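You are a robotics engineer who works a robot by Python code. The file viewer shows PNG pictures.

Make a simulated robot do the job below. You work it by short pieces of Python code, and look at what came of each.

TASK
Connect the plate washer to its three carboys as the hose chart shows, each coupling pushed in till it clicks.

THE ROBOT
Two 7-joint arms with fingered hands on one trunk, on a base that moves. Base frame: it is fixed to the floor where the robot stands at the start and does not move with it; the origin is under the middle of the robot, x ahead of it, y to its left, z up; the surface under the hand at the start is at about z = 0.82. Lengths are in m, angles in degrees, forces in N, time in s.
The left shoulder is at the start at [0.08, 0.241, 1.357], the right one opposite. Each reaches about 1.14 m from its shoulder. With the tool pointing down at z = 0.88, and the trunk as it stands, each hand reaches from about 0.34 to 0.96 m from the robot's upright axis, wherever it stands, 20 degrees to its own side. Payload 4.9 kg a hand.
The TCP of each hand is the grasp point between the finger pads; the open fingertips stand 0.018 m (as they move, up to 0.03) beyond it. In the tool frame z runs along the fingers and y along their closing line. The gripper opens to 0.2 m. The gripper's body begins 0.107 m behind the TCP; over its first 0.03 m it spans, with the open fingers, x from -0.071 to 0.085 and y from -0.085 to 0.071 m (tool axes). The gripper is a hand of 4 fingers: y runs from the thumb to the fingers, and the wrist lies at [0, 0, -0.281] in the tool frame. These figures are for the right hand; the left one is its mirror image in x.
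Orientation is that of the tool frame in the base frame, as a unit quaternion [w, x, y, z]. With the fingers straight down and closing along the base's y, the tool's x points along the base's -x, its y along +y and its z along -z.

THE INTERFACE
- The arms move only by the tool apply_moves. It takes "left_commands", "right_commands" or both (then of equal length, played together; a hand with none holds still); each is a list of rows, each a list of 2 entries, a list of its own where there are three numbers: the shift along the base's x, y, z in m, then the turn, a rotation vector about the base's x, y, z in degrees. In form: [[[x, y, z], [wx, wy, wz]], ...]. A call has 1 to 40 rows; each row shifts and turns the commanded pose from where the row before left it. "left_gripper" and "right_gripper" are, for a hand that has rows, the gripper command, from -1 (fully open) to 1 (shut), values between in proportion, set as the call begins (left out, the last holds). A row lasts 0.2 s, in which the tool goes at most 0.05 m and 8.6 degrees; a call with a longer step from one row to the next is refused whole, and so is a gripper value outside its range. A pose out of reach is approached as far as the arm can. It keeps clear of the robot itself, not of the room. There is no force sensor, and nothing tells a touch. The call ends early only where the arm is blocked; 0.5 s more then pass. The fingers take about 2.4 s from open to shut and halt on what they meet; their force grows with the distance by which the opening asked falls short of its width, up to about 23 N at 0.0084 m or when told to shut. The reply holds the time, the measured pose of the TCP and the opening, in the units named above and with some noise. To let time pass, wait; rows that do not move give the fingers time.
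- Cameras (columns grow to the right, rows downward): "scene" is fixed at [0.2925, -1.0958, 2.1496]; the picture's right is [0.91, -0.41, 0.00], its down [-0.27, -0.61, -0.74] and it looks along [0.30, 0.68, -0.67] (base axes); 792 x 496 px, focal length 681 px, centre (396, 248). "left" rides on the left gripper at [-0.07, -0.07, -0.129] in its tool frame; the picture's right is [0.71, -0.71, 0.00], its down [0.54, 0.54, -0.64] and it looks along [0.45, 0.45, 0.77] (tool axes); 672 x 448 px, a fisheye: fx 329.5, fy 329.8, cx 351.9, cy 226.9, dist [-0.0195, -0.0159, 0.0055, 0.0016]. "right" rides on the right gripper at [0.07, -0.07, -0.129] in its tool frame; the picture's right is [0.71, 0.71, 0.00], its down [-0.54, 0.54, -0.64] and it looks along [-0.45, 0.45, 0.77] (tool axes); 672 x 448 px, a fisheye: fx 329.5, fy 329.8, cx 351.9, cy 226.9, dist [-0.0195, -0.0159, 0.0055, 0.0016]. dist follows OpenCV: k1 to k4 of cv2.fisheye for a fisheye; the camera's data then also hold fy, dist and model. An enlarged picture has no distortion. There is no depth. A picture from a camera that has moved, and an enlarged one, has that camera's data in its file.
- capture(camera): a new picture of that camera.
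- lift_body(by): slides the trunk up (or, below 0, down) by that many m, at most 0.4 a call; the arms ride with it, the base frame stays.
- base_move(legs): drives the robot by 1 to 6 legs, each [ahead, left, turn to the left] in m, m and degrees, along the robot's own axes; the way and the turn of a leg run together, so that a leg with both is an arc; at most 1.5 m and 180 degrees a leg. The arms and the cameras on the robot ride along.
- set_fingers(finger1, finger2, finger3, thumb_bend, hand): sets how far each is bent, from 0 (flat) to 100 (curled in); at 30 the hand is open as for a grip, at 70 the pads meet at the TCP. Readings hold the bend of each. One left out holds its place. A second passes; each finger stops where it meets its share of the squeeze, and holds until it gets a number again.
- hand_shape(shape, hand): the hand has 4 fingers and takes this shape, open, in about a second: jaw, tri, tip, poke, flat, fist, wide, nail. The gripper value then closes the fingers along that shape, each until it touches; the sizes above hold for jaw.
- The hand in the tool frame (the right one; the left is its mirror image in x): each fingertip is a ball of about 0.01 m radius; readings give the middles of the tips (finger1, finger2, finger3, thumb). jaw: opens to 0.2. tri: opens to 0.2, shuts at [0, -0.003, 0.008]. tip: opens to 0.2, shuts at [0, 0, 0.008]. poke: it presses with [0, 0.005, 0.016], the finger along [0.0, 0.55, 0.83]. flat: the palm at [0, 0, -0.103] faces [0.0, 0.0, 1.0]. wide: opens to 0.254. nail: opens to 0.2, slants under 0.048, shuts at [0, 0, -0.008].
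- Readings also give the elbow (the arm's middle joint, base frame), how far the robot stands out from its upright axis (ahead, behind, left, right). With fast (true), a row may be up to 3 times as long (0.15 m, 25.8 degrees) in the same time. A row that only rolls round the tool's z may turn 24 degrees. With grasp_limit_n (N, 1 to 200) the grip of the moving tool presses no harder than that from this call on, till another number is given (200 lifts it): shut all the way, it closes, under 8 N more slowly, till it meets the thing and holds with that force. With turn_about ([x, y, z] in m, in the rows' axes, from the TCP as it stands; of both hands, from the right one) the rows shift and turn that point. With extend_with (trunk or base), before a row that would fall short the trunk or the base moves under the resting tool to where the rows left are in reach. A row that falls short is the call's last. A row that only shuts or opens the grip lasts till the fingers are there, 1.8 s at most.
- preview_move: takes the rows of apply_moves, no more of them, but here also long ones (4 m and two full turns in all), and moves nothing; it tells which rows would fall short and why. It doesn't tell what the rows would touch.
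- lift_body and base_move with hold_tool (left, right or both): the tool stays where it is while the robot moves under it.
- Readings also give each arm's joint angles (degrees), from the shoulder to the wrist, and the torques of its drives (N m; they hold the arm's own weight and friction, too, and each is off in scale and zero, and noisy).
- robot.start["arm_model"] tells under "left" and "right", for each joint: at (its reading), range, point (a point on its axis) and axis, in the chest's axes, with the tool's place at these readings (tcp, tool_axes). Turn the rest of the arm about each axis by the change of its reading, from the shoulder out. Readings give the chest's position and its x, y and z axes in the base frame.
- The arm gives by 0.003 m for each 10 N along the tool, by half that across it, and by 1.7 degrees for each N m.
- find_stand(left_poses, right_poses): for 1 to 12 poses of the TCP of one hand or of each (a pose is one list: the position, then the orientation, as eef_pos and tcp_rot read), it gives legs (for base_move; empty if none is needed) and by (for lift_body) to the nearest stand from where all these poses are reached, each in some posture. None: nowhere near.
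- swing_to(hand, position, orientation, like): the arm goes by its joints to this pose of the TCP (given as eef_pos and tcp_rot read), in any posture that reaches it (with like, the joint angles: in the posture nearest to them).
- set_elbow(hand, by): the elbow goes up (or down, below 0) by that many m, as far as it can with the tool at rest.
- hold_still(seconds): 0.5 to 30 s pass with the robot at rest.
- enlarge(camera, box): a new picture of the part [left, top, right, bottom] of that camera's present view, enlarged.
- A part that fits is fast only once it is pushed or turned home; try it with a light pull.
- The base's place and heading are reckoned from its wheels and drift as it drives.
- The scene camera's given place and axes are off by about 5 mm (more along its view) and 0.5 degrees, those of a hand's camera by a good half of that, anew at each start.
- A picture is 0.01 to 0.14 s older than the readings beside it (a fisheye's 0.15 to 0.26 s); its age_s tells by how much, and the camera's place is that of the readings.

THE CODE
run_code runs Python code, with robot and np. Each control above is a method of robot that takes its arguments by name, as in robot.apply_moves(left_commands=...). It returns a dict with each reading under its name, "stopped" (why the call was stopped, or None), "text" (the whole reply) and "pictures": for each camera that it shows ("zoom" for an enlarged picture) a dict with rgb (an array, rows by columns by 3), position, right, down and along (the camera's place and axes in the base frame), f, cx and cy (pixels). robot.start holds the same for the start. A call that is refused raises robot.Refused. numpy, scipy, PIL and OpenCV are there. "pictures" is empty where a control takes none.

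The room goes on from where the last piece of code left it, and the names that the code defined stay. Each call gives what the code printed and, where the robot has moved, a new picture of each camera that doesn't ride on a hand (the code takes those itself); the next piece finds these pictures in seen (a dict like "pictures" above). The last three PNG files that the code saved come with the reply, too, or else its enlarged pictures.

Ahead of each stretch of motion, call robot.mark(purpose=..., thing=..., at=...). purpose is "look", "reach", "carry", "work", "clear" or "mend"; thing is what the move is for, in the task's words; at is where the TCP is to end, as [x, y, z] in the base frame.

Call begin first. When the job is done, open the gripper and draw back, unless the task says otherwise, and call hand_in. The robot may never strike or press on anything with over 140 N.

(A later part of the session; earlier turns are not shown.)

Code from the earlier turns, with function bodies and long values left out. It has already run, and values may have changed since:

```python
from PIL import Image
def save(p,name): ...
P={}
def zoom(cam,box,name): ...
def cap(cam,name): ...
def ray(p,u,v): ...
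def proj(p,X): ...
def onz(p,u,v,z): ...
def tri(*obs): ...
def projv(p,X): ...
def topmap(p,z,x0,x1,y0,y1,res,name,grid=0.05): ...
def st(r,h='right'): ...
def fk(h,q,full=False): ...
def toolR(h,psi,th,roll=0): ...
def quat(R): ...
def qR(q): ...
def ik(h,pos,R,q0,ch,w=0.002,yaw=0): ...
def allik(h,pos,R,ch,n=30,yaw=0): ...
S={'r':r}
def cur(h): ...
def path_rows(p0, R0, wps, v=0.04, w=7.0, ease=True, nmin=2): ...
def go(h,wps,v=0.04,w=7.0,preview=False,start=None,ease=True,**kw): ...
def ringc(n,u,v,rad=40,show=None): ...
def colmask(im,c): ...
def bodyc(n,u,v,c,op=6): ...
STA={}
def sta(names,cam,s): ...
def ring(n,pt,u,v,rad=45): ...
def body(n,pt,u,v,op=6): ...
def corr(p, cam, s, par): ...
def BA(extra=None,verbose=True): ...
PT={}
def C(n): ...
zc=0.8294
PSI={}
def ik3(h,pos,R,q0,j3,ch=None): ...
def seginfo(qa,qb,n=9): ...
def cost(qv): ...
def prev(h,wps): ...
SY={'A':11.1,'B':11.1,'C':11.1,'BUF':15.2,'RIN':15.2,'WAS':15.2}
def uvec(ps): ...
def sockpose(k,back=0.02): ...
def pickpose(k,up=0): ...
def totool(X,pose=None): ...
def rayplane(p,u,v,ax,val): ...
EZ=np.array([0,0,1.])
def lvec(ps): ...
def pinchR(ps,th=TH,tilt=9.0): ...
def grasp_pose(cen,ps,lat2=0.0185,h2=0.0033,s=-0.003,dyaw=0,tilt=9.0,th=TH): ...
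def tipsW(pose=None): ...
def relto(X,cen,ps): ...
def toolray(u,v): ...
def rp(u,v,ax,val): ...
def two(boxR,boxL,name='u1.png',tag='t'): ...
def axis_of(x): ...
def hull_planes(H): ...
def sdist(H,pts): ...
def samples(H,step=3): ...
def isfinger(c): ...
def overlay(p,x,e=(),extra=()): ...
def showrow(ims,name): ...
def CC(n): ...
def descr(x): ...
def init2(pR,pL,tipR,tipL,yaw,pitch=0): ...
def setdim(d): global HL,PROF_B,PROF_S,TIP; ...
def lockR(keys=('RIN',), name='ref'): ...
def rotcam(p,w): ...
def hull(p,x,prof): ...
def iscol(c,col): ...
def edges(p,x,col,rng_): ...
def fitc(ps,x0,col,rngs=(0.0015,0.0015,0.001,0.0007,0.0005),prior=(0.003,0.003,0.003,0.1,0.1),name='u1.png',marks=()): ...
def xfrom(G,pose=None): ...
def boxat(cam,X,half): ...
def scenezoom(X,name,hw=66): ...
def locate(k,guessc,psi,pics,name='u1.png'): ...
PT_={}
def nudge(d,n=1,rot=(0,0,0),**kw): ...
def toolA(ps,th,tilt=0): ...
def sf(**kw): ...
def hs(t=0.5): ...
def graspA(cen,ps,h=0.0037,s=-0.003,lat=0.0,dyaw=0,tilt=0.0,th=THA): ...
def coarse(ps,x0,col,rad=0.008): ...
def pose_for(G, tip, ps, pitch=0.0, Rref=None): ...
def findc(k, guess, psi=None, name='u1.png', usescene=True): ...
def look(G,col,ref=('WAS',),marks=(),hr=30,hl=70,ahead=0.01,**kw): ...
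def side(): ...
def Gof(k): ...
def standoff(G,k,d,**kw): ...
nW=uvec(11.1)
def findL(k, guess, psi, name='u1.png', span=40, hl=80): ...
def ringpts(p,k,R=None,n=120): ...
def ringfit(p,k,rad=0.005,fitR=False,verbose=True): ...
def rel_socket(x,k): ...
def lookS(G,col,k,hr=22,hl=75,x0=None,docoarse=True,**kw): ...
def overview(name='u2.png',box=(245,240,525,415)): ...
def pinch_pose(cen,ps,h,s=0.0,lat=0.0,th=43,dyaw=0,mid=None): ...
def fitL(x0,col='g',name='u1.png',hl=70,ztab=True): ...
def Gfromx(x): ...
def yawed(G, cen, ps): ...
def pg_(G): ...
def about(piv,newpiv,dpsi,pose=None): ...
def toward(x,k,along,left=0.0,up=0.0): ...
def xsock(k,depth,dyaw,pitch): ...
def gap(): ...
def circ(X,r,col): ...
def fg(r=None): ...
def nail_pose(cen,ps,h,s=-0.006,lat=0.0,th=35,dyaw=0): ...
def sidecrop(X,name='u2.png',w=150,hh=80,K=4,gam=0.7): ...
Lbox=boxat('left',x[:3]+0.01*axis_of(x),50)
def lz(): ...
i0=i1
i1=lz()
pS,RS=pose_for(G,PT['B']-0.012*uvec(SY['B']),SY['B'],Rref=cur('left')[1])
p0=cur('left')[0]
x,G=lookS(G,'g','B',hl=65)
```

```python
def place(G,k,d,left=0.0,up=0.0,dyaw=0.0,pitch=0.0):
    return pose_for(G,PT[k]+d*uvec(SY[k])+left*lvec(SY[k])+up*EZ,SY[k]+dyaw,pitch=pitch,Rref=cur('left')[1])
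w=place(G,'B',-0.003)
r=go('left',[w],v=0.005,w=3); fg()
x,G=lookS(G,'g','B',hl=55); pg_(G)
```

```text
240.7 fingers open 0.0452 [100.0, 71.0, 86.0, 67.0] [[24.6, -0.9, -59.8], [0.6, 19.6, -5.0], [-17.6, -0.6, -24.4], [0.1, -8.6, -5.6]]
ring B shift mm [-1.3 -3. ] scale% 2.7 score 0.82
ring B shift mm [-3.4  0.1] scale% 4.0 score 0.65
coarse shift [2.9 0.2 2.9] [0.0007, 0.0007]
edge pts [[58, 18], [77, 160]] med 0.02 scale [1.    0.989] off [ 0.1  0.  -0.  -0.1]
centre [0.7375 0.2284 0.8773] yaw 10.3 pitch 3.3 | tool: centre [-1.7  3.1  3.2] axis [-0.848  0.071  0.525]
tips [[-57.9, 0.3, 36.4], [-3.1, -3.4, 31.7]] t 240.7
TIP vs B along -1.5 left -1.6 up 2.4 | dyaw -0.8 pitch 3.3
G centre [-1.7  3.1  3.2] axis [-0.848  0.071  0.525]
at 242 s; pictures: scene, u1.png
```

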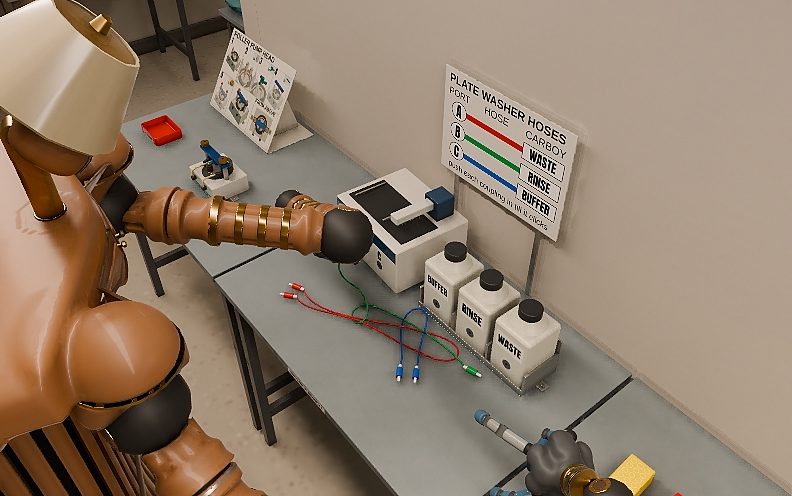

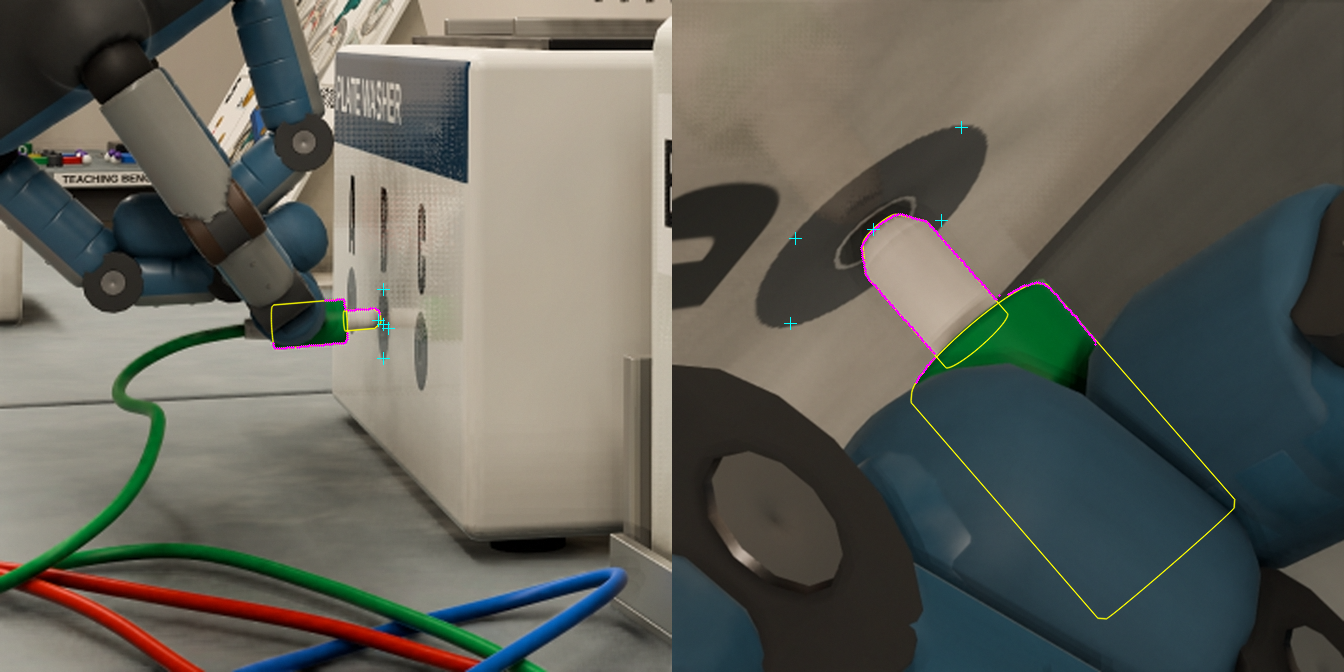

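```python
d=toward(x,'B',-0.001); print(d)
pa=cur('left')[0]
fg(nudge(d,2)); print(relto(cur('left')[0][None],pa,SY['B']))
x0=x.copy(); x0[:3]+=d
x,G=lookS(G,'g','B',hl=55,x0=x0); pg_(G)
```

```text
[ 0.0001  0.0016 -0.0024]
245.3 fingers open 0.0436 [100.0, 73.0, 87.0, 66.0] [[24.6, -0.9, -59.8], [0.2, 15.6, -7.2], [-17.5, 0.0, -26.2], [-0.2, -6.7, -6.5]]
[[-0.7  2.4 -2.5]]
ring B shift mm [-1.2 -3.1] scale% 2.5 score 0.83
ring B shift mm [-4.4  0.2] scale% 2.9 score 0.63
coarse shift [-6.2 -4.7  5.7] [0.001, 0.001]
edge pts [[0, 1], [0, 0]] med 0.0 scale [1. 1.] off [0. 0. 0. 0.]
centre [0.7315 0.2254 0.8806] yaw 10.3 pitch 3.3 | tool: centre [-0.6 -1.6 -4.7] axis [-0.848  0.071  0.525]
tips [[-52.1, 4.5, 30.6], [1.6, 1.5, 27.3]] t 245.3
TIP vs B along -8.0 left -3.4 up 5.7 | dyaw -0.8 pitch 3.3
G centre [-0.6 -1.6 -4.7] axis [-0.848  0.071  0.525]
at 245 s; pictures: scene, u1.png
```

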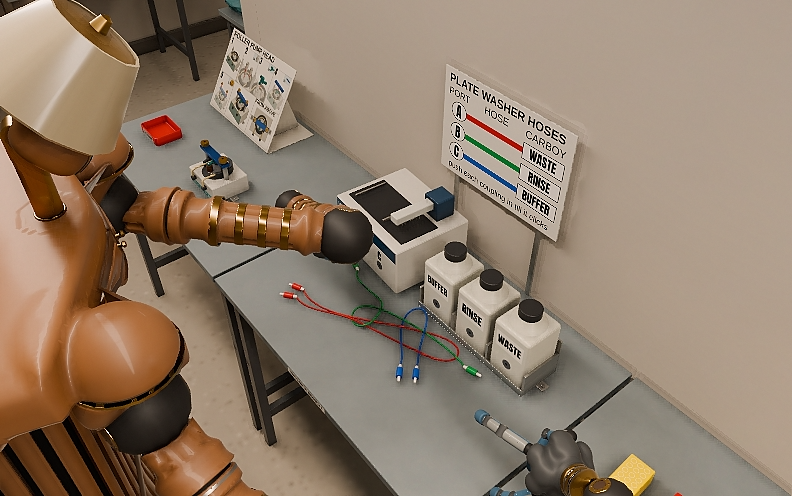

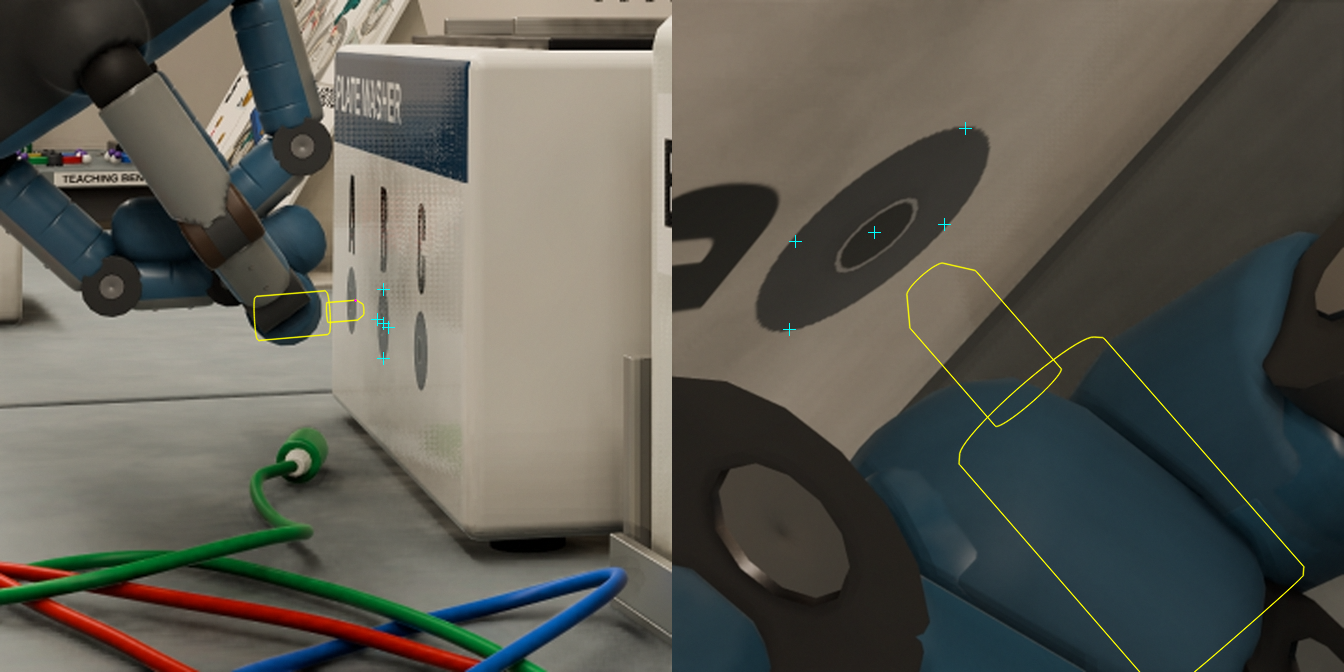

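```python
S['w']=lockR(('WAS',))
x=findc('g1',(0.735,0.225),psi=82); print(0.7947-nW@PT_['g1'])
robot.mark(purpose='mend',thing='green hose coupling',at=(cur('left')[0]-0.015*nW).tolist())
fg(nudge(-0.015*nW,2,grasp_limit_n=200))
fg(robot.set_fingers(finger2=68,thumb_bend=58,hand='left'))
fg(robot.hold_still(seconds=0.5))
two(boxat('right',cur('left')[0],24),[200,100,560,420],'u2.png')
```

```text
WAS [  344.2   356.6 10689. ] [350.8 363.1]
Traceback (most recent call last):
  File "code141", line 2, in <module>
    x=findc('g1',(0.735,0.225),psi=82); print(0.7947-nW@PT_['g1'])
  File "code62", line 7, in findc
    i=int(np.argmin([np.linalg.norm(c-u0) for c in cs])); c=onz(ps,*cs[i],zc)
          ~~~~~~~~~^^^^^^^^^^^^^^^^^^^^^^^^^^^^^^^^^^^^
ValueError: attempt to get argmin of an empty sequence
at 245 s; pictures: 763_zoom.png, 764_zoom.png
```

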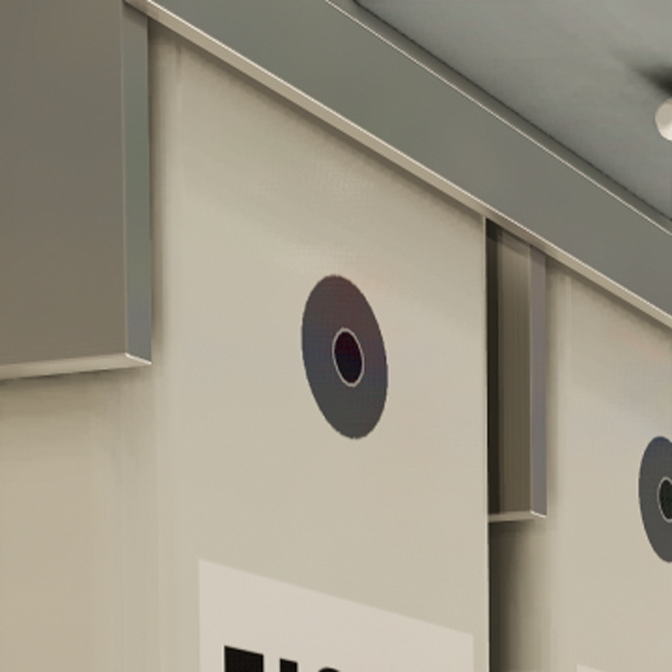

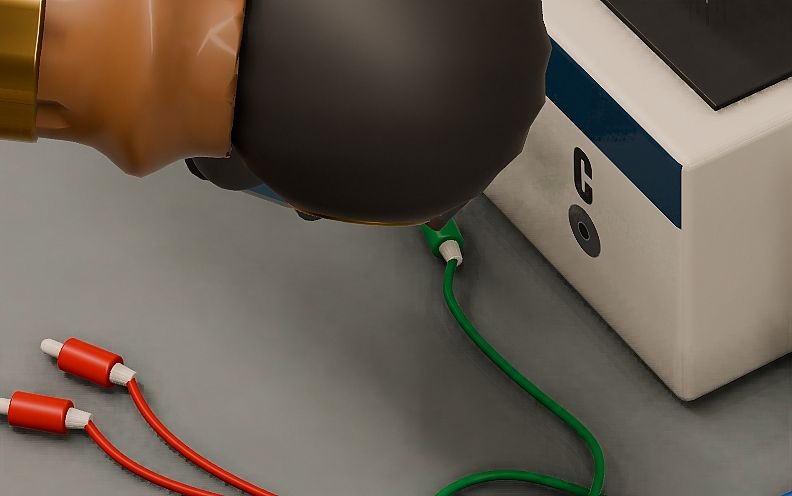

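```python
robot.mark(purpose='mend',thing='green hose coupling',at=(cur('left')[0]-0.025*nW).tolist())
fg(nudge(-0.025*nW,3,grasp_limit_n=200))
fg(robot.set_fingers(finger2=68,thumb_bend=58,hand='left'))
fg(robot.hold_still(seconds=0.5))
a=robot.capture(camera='left')['pictures']['left']['rgb']
b=robot.enlarge(camera='right',box=boxat('right',cur('left')[0]-0.02*EZ,24))['pictures']['zoom']['rgb'][::-1,::-1]
showrow([b,a],'u2.png')
```

```text
246.4 fingers open 0.0446 [100.0, 73.0, 88.0, 67.0] [[25.7, -0.7, -60.0], [0.2, 15.6, -7.2], [-17.0, 0.5, -27.3], [-0.2, -6.7, -6.5]]
247.7 fingers open 0.055 [100.0, 75.0, 88.0, 58.0] [[26.0, -0.4, -61.6], [-0.3, 3.2, -4.4], [-15.9, 0.8, -28.8], [-0.3, -30.0, -4.0]]
248.2 fingers open 0.0576 [100.0, 73.0, 88.0, 57.0] [[26.0, -0.4, -61.6], [0.3, 7.0, 1.3], [-15.9, 0.8, -28.8], [-0.1, -31.4, -0.4]]
at 248 s; pictures: scene, u2.png
```

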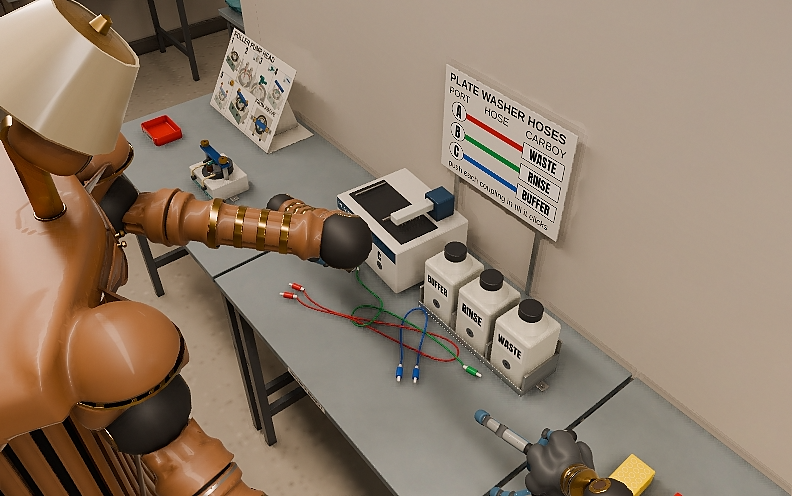

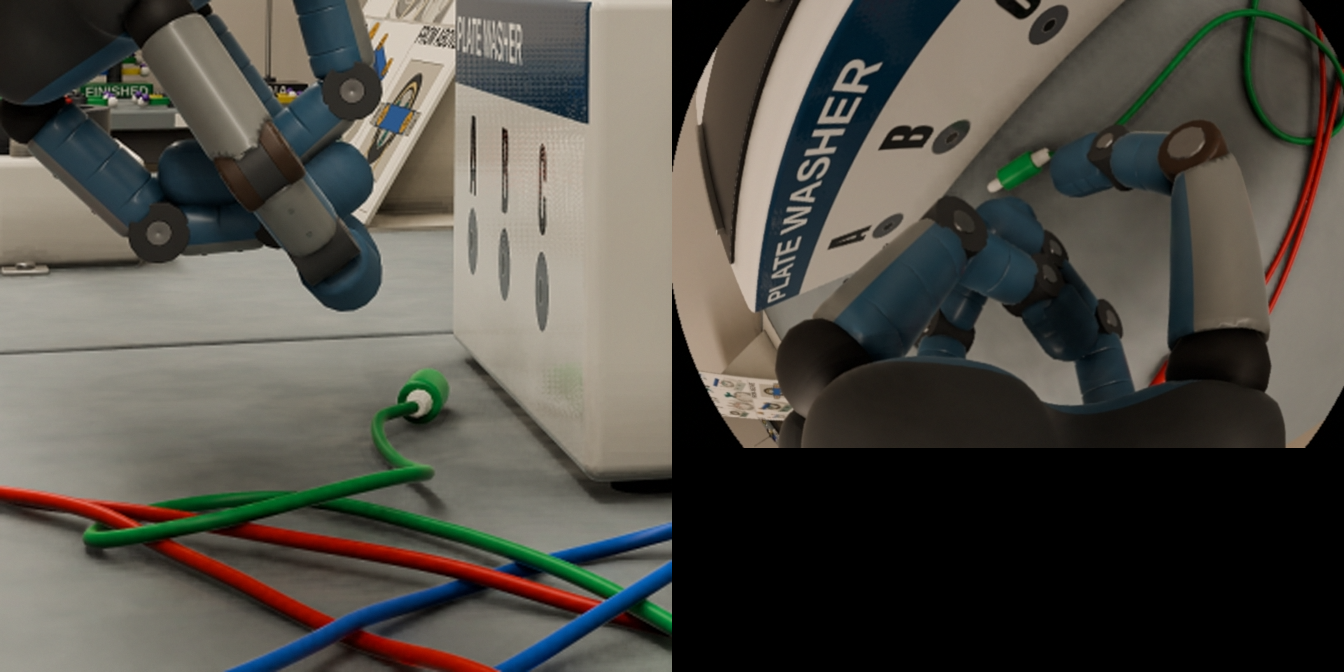

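```python
fg(robot.set_fingers(finger2=62.3,thumb_bend=62.3,hand='left'))
S['w']=lockR(('WAS',))
def findLR(k,guess,psi,span=30,hl=60,name='u1.png'):
    x=findL(k,guess,psi,span=span,hl=hl,name=name)
    p=robot.enlarge(camera='right',box=boxat('right',x[:3],24))['pictures']['zoom']; P['tR']=p; STA['tR']=('right',None)
    q=rotcam(CC('tR'),S['w']); x0=np.r_[x[:2],zc,x[3],0]
    return x,q
x=findL('g1',(0.733,0.225),82,span=24,hl=55); print(0.7947-nW@PT_['g1']); fg(robot.hold_still(seconds=0.5))
```

```text
249.5 fingers open 0.0515 [100.0, 62.0, 88.0, 63.0] [[26.0, -0.4, -61.6], [0.5, 28.6, 7.7], [-15.9, 0.8, -28.8], [-0.3, -20.7, -3.1]]
WAS [  344.    356.6 10707. ] [350.7 362.7]
edge pts [[217, 30]] med 0.04 scale [1.014] off [-0.  0.]
g1 [0.7364 0.2384 0.8294] 87.23727510066645
0.026201406633442392
250.0 fingers open 0.0479 [100.0, 62.0, 88.0, 63.0] [[26.0, -0.4, -61.6], [0.1, 30.6, 7.6], [-15.9, 0.8, -28.8], [-0.1, -17.8, -4.8]]
at 250 s; pictures: scene, u1.png
```

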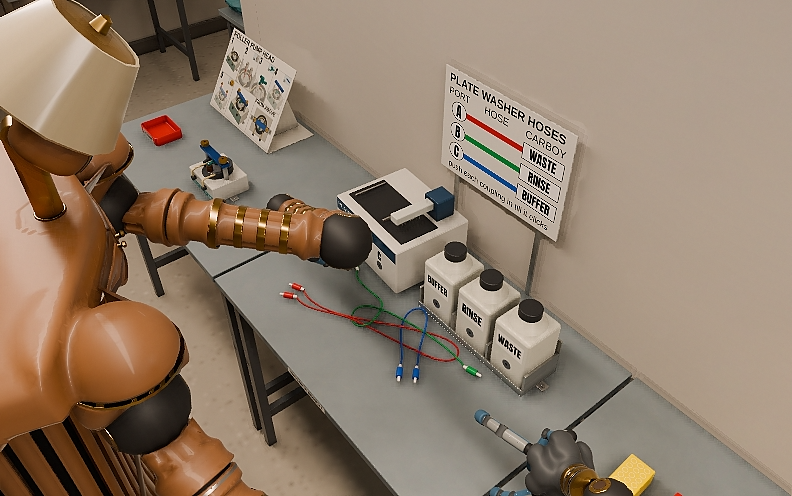

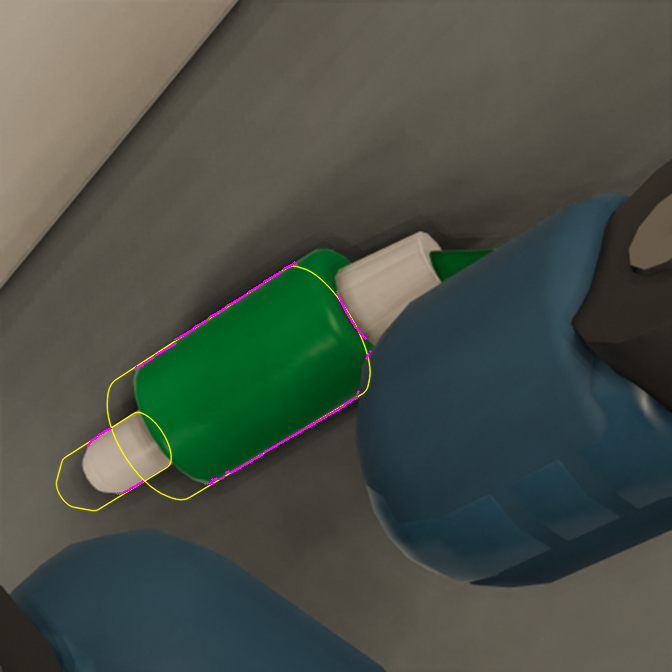

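```python
x=findL('g1',(0.7362,0.2345),87,span=8,hl=55); print(0.7947-nW@PT_['g1'])
c=PT_['g1'].copy(); psg=PSI['g1']
def reshape(opening=0.028,rows=None):
    fg(robot.hand_shape(shape='nail',hand='left'))
    fg(nudge([0,0,0],1,left_gripper=1-2*opening/0.2,grasp_limit_n=200))
    robot.set_fingers(finger1=100,hand='left'); fg(robot.set_fingers(finger3=100,hand='left'))
pt=np.array([0.625,0.215,0.965]); Rt=toolR('left',psg-60,15)
go('left',[(pt,Rt)],v=0.035,preview=True)
robot.mark(purpose='mend',thing='green hose coupling',at=pt.tolist())
p0,R0=cur('left')
r=go('left',[(p0+np.array([-0.05,0,0.03]),R0),(pt,Rt)],v=0.035); st(r,'left')
T=[pt+Rt@np.array(v) for v in ([-0.156,0,-0.012],[0.156,0,-0.012],[0,-0.12,0.01],[0,0.12,0.01])]; print(np.round(T,3),[round(0.7947-nW@t,3) for t in T])
```

```text
edge pts [[206, 31]] med 0.04 scale [1.014] off [-0.  0.]
g1 [0.7363 0.2384 0.8294] 87.38713963920479
0.02628398214894523
7 every row is in reach
left fingertips at the last pose, as now bent (base frame): [[0.588, 0.196, 1.017], [0.613, 0.242, 0.957], [0.633, 0.219, 0.997], [0.632, 0.198, 0.97]]
t 252.0 stop None pos [0.6251, 0.2138, 0.9649] q [0.126, -0.233, 0.964, 0.032] open 0.0485 bend [100.0, 62.0, 88.0, 63.0]
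 tips [[0.026, -0.0004, -0.0616], [0.0001, 0.0306, 0.0076], [-0.0159, 0.0008, -0.0288], [-0.0001, -0.0178, -0.0048]] J [-34.4, 103.2, 117.3, 133.1, -63.8, -57.3, 10.5]
[[0.756 0.283 1.017]
 [0.488 0.144 0.936]
 [0.682 0.11  0.955]
 [0.572 0.323 0.955]] [np.float64(-0.002), np.float64(0.288), np.float64(0.104), np.float64(0.171)]
at 252 s; pictures: scene, u1.png
```

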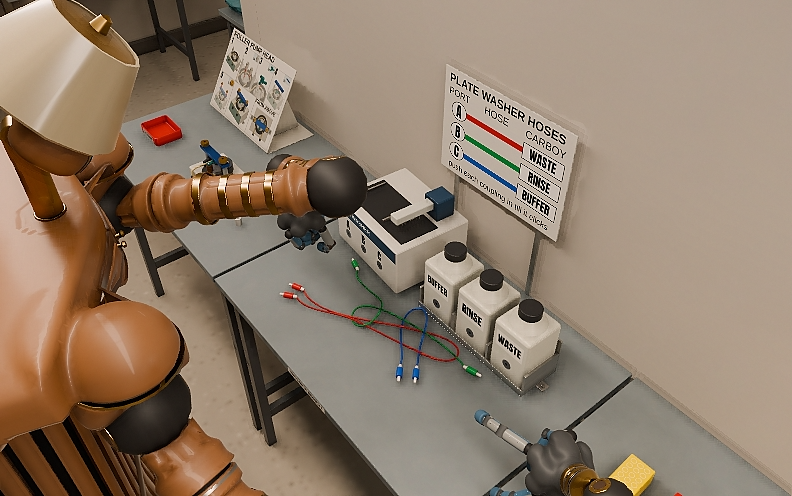

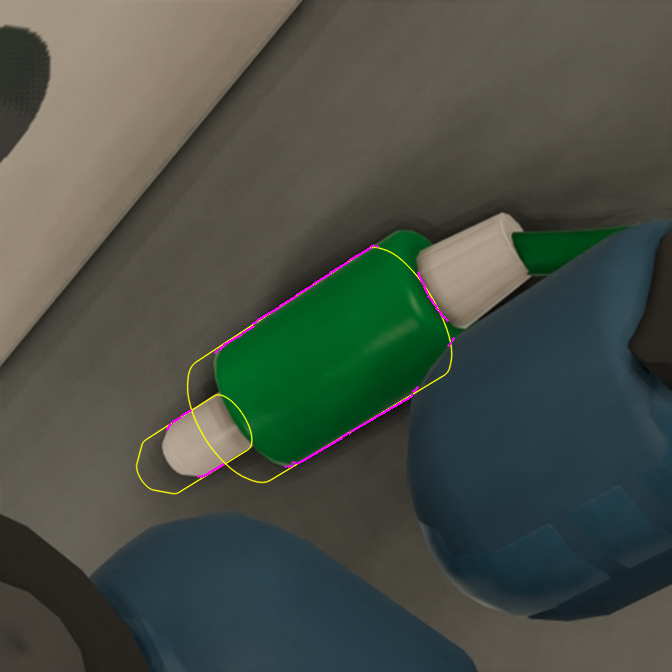

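```python
S['w']=lockR(('WAS',))
x=findc('g1',(0.736,0.235),psi=87); print(0.7947-nW@PT_['g1'])
c=PT_['g1'].copy(); c[2]=zc; psg=PSI['g1']
reshape(0.034)
fg(robot.hold_still(seconds=2.0))
pn,Rn=nail_pose(c,psg,0.020,s=0,dyaw=-60,th=35)
r=go('left',[(pn+np.array([-0.03,-0.01,0.05]),Rn),(pn,Rn)],v=0.02); fg()
print(relto(tipsW(),c,psg)); print(0.7947-tipsW()@nW)
S['w']=lockR(('WAS',))
two(boxat('right',c+0.01*EZ,24),boxat('left',c,80),'u2.png')
```

```text
WAS [  344.5   357.7 10700. ] [350.4 363.3]
edge pts [[73, 0], [61, 16]] med 0.02 scale [0.992 0.992] off [ 0.3 -0.3  0.3 -0.2]
g1 [0.735  0.2308 0.829 ] [87.2123  0.2204]
0.02904152437162022
252.9 nail open 0.1024 [0.0, 49.0, 0.0, 50.0] [[-145.2, -0.5, -12.3], [0.0, 62.7, 8.2], [141.4, -0.5, -8.9], [0.3, -63.7, 8.6]]
255.5 nail open 0.0341 [0.0, 69.0, 0.0, 58.0] [[-145.6, -0.2, -13.5], [0.6, 26.0, -8.5], [144.5, -0.7, -11.2], [-0.4, -27.7, -7.5]]
258.1 fingers open 0.0479 [52.0, 69.0, 32.0, 56.0] [[-53.0, -0.3, 14.0], [0.6, 26.6, -8.3], [103.8, -0.3, 13.3], [-0.4, -27.7, -7.5]]
260.1 fingers open 0.0205 [86.0, 69.0, 66.0, 56.0] [[15.1, -0.7, -26.5], [0.6, 26.6, -8.3], [18.9, -0.2, 8.4], [-0.4, -27.7, -7.5]]
262.8 fingers open 0.0471 [100.0, 69.0, 86.0, 59.0] [[25.4, 0.2, -57.6], [0.6, 26.6, -8.3], [-18.2, -0.1, -24.5], [-0.4, -27.7, -7.5]]
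[[-23.3  41.9  45.3]
 [ 24.   13.3  19. ]
 [  4.1  -5.5  43. ]
 [-22.2 -15.2  18.9]]
[0.0753 0.0362 0.0227 0.0196]
WAS [  344.3   356.7 10679. ] [350.7 362.8]
at 263 s; pictures: scene, u1.png, u2.png
```

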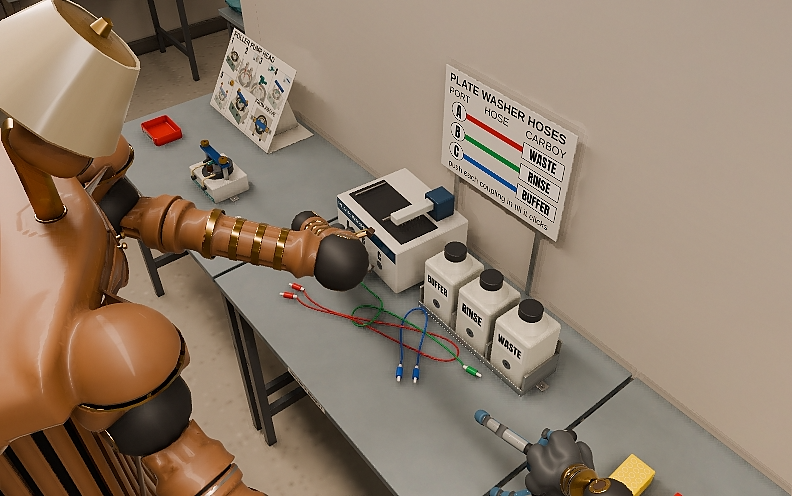

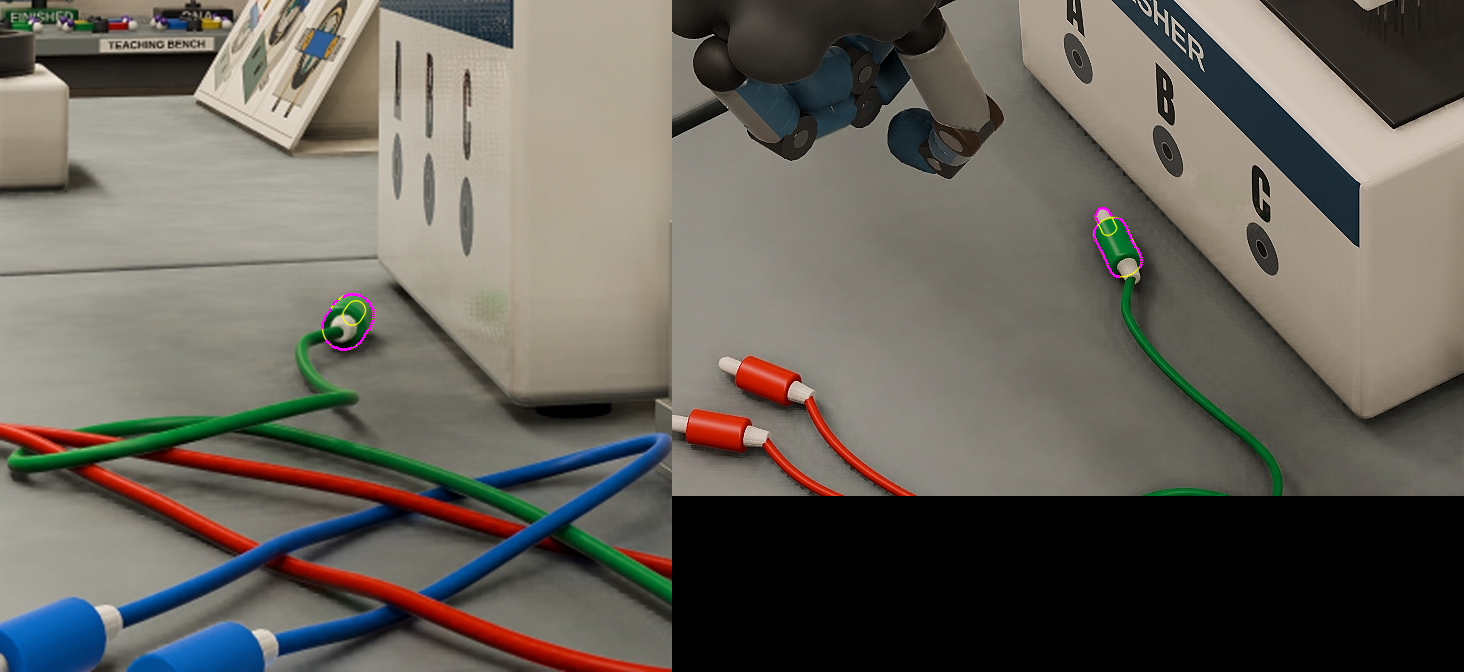

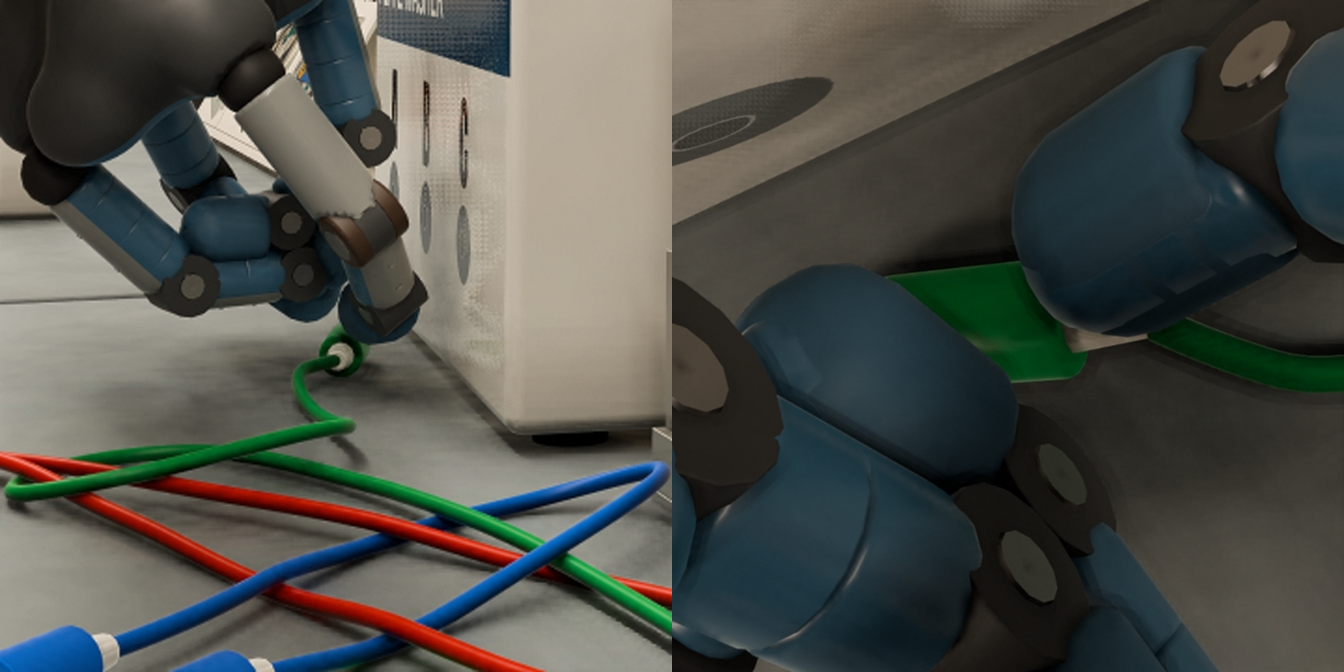

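```python
nudge(-0.0135*EZ-0.0003*lvec(psg)-0.0008*uvec(psg),3); print(relto(tipsW(),c,psg)[[1,3]])
c1=np.array([0.700,0.236,zc]); w1=nail_pose(c1,95,0.0053,s=0,dyaw=-60)
robot.mark(purpose='mend',thing='green hose coupling',at=w1[0].tolist())
r=go('left',[w1],v=0.01,w=4); print(relto(tipsW(),c1,95)[[1,3]]); fg()
S['w']=lockR(('WAS',))
two(boxat('right',c1+0.01*EZ,24),boxat('left',c1,80),'u2.png')
```

```text
[[ 23.4  14.5   6.4]
 [-22.8 -14.1   6.4]]
[[ 20.3  13.5   6.2]
 [-26.2 -14.7   6.1]]
265.4 fingers open 0.0471 [100.0, 69.0, 86.0, 58.0] [[25.4, 0.2, -57.6], [0.6, 26.6, -8.3], [-18.2, -0.1, -24.5], [-0.4, -27.7, -7.5]]
WAS [  343.8   356.6 10696. ] [350.9 362.9]
at 265 s; pictures: scene, u2.png
```

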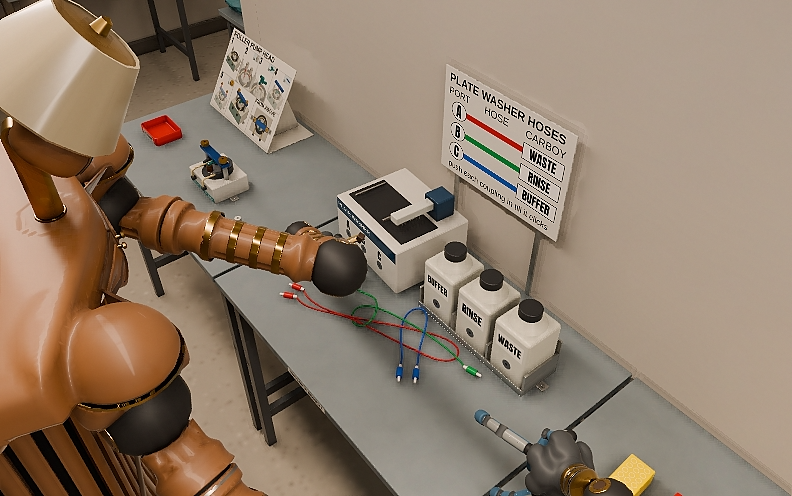

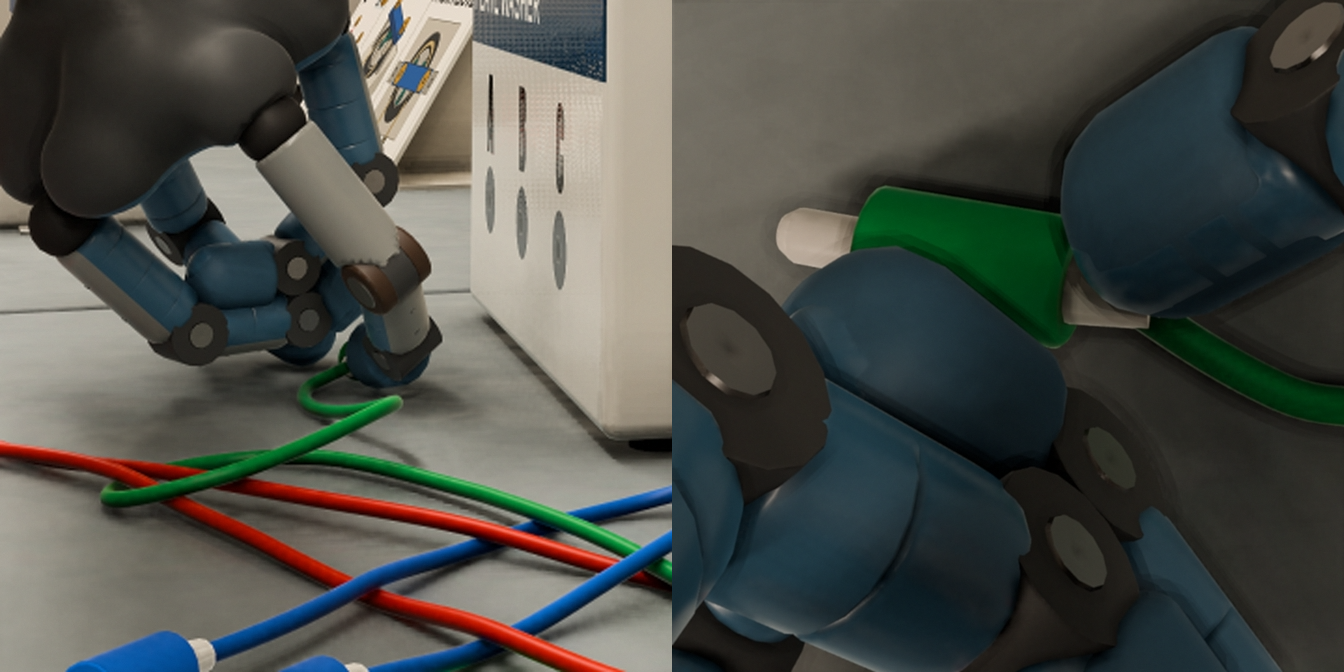

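```python
x=findL('g1',(0.705,0.236),84,span=16,hl=60); print(relto(tipsW(),PT_['g1'],PSI['g1'])[[1,3]])
w1=nail_pose([0.665,0.243],105,0.0050,s=0,dyaw=-55)
w2=nail_pose([0.645,0.243],110,0.0050,s=0,dyaw=-40)
r=go('left',[w1,w2],v=0.01,w=4); fg()
S['w']=lockR(('WAS',))
x=findL('g1',(0.652,0.243),108,span=28,hl=65); print(relto(tipsW(),PT_['g1'],PSI['g1'])[[1,3]],0.7947-nW@PT_['g1'])
sidecrop(PT_['g1']+0.005*EZ)
```

```text
edge pts [[175, 72]] med 0.07 scale [0.973] off [ 0.1 -0. ]
g1 [0.7099 0.2426 0.8294] 80.01942773672191
[[  7.9  26.9   6.2]
 [-29.7 -12.3   6.1]]
268.1 fingers open 0.0472 [100.0, 69.0, 86.0, 58.0] [[25.4, 0.2, -57.6], [0.6, 26.6, -8.3], [-18.2, -0.1, -24.5], [-0.4, -27.7, -7.5]]
WAS [  344.1   356.2 10708. ] [350.6 362.6]
edge pts [[154, 77]] med 0.02 scale [1.008] off [-0.  0.]
g1 [0.6528 0.2532 0.8294] 101.79670649078612
[[  7.6  33.3   4. ]
 [-19.9 -13.5   4. ]] 0.10532711484569202
at 268 s; pictures: scene, u1.png, u2.png
```

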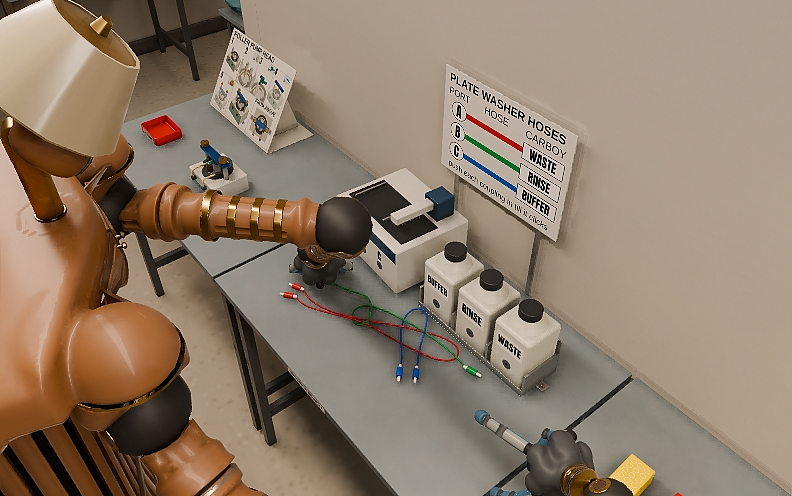

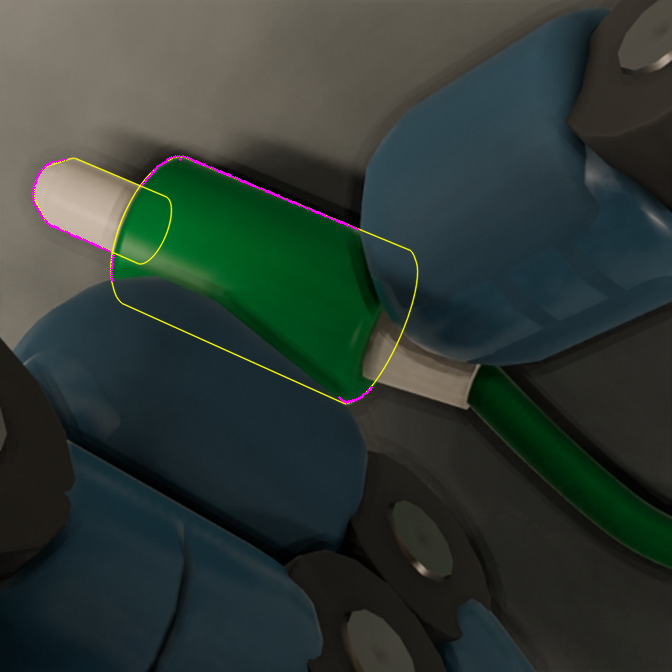

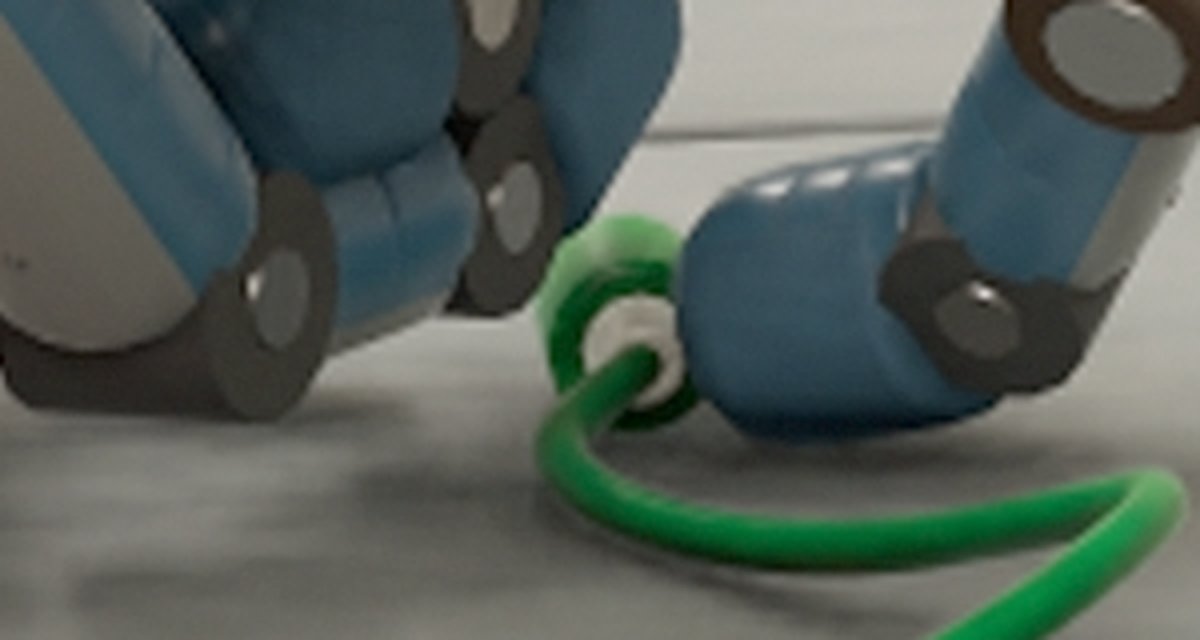

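```python
fg(S['r'])
from PIL import Image
p=robot.capture(camera='left')
Image.fromarray(p['pictures']['left']['rgb']).save('u1.png')
p=robot.capture(camera='scene')
Image.fromarray(p['pictures']['scene']['rgb']).save('u2.png')
p=robot.capture(camera='right')
Image.fromarray(p['pictures']['right']['rgb']).save('u3.png')
print(p['text'][:1500])
```

```text
save (p, name)
zoom (cam, box, name)
cap (cam, name)
ray (p, u, v)
proj (p, X)
onz (p, u, v, z)
tri (*obs)
projv (p, X)
topmap (p, z, x0, x1, y0, y1, res, name, grid=0.05)
st (r, h='right')
fk (h, q, full=False)
least_squares (fun, x0, jac='2-point', bounds=(-inf, inf), method='trf', ftol=1e-08, xtol=1e-08, gtol=1e-08, x_scale=None, loss='linear', f_scale=1.0, diff_step=None, tr_solver=None, tr_options=None, jac_sparsity=None, max_nfev=None, verbose=0, args=(), kwargs=None, callback=None, workers=None)
toolR (h, psi, th, roll=0)
quat (R)
qR (q)
ik (h, pos, R, q0, ch, w=0.002, yaw=0)
allik (h, pos, R, ch, n=30, yaw=0)
cur (h)
path_rows (p0, R0, wps, v=0.04, w=7.0, ease=True, nmin=2)
go (h, wps, v=0.04, w=7.0, preview=False, start=None, ease=True, **kw)
ringc (n, u, v, rad=40, show=None)
colmask (im, c)
bodyc (n, u, v, c, op=6)
sta (names, cam, s)
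ring (n, pt, u, v, rad=45)
body (n, pt, u, v, op=6)
corr (p, cam, s, par)
BA (extra=None, verbose=True)
C (n)
ik3 (h, pos, R, q0, j3, ch=None)
seginfo (qa, qb, n=9)
cost (qv)
prev (h, wps)
uvec (ps)
sockpose (k, back=0.02)
pickpose (k, up=0)
totool (X, pose=None)
rayplane (p, u, v, ax, val)
lvec (ps)
pinchR (ps, th=40, tilt=9.0)
grasp_pose (cen, ps, lat2=0.0185, h2=0.0033, s=-0.003, dyaw=0, tilt=9.0, th=40)
tipsW (pose=None)
relto (X, cen, ps)
toolray (u, v)
rp (u, v, ax, val)
two (boxR, boxL, name='u1.png', tag='t')
axis_of (x)
hull (p, x, prof)
hull_planes (H)
sdist (H, pts)
samples (H, step=3)
iscol (c, col)
isfinger (c)
edges (p, x, col, rng_)
fitc (ps, x0, col, rngs=(0.0015, 0.0015, 0.001, 0.0007, 0.0005), prior=(0.003, 0.003, 0.003, 0.1, 0.1), name='u1.png', marks=())
overlay (p, x, e=(), extra=())
showrow (ims, name)
CC (n)
descr (x)
init2 (pR, pL, tipR, tipL, yaw, pitch=0)
setdim (d)
f (p, z, x0, x1, y0, y1, res, name, grid=0.05)
lockR (keys=('RIN',), name='ref')
rotcam (p, w)
xfrom (G, pose=None)
boxat (cam, X, half)
look (G, col, ref=('WAS',), marks=(), hr=30, hl=70, ahead=0.01, **kw)
scenezoom (X, name, hw=66)
locate (k, guessc, psi, pics, name='u1.png')
nudge (d, n=1, rot=(0, 0, 0), **kw)
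toolA (ps, th, tilt=0)
sf (**kw)
hs (t=0.5)
graspA (cen, ps, h=0.0037, s=-0.003, lat=0.0, dyaw=0, tilt=0.0, th=39)
fftconvolve (in1, in2, mode='full', axes=None)
coarse (ps, x0, col, rad=0.008)
pose_for (G, tip, ps, pitch=0.0, Rref=None)
findc (k, guess, psi=None, name='u1.png', usescene=True)
side ()
Gof (k)
standoff (G, k, d, **kw)
findL (k, guess, psi, name='u1.png', span=40, hl=80)
ringpts (p, k, R=None, n=120)
ringfit (p, k, rad=0.005, fitR=False, verbose=True)
rel_socket (x, k)
lookS (G, col, k, hr=22, hl=75, x0=None, docoarse=True, **kw)
overview (name='u2.png', box=(245, 240, 525, 415))
pinch_pose (cen, ps, h, s=0.0, lat=0.0, th=43, dyaw=0, mid=None)
fitL (x0, col='g', name='u1.png', hl=70, ztab=True)
Gfromx (x)
yawed (G, cen, ps)
pg_ (G)
about (piv, newpiv, dpsi, pose=None)
toward (x, k, along, left=0.0, up=0.0)
xsock (k, depth, dyaw, pitch)
gap ()
circ (X, r, col)
fg (r=None)
nail_pose (cen, ps, h, s=-0.006, lat=0.0, th=35, dyaw=0)
sidecrop (X, name='u2.png', w=150, hh=80, K=4, gam=0.7)
lz ()
place (G, k, d, left=0.0, up=0.0, dyaw=0.0, pitch=0.0)
findLR (k, guess, psi, span=30, hl=60, name='u1.png')
268.1 fingers open 0.0472 [100.0, 69.0, 86.0, 58.0] [[25.4, 0.2, -57.6], [0.6, 26.6, -8.3], [-18.2, -0.1, -24.5], [-0.4, -27.7, -7.5]]
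taken
at 268 s; pictures: u1.png, u2.png, u3.png
```

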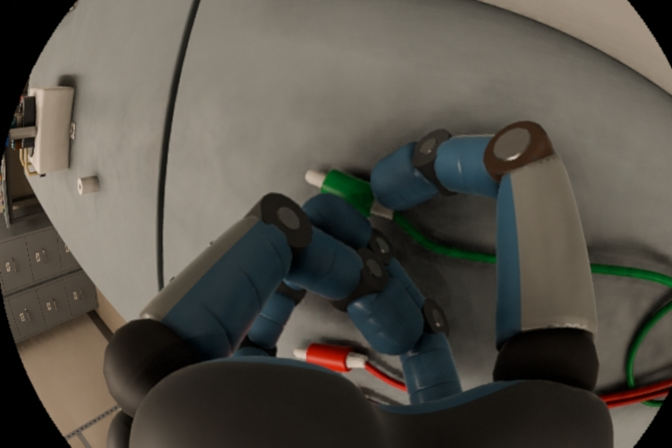

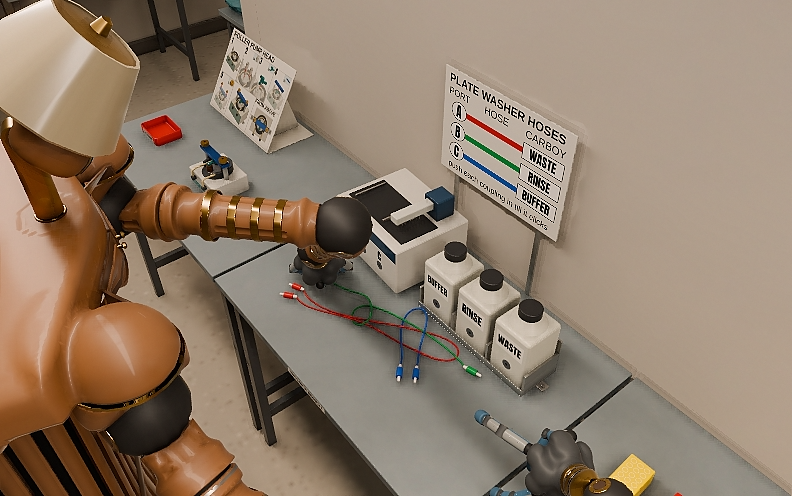

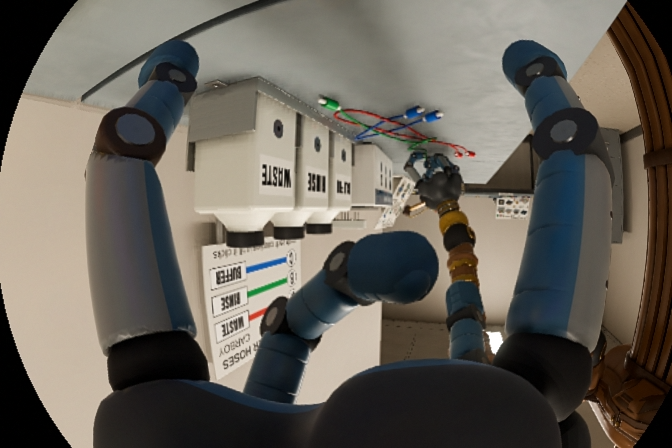

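```python
x=findL('g1',(0.6528,0.2532),102,span=16,hl=70)
print(relto(tipsW(),PT_['g1'],PSI['g1']))
print('wall',0.7947-nW@PT_['g1'])
sidecrop(PT_['g1'])
p_,R_=cur('left'); print(p_, np.degrees(np.arctan2(R_[1,2],R_[0,2])), np.degrees(np.arccos(-R_[2,2])))
for dy in (0,-10,-15):
    p,R=nail_pose(PT_['g1'],PSI['g1'],0.004,dyaw=dy)
    cam=p+R@np.array([-0.07,-0.07,-0.129]); print(dy,'cam',cam.round(3),'wall',round(0.7947-nW@cam,3))
```

```text
edge pts [[144, 69]] med 0.03 scale [1.008] off [-0.  0.]
g1 [0.6528 0.2532 0.8294] 101.78822559163018
[[-47.7  36.5  30. ]
 [  7.6  33.3   4. ]
 [ -1.3   7.5  28.1]
 [-19.9 -13.5   4. ]]
wall 0.10532068777627268
[0.6455 0.2497 0.827 ] 69.90567007275372 35.19012830971811
0 cam [0.725 0.25  0.973] wall 0.036
-10 cam [0.724 0.237 0.973] wall 0.039
-15 cam [0.723 0.231 0.973] wall 0.041
at 268 s; pictures: u1.png, u2.png
```

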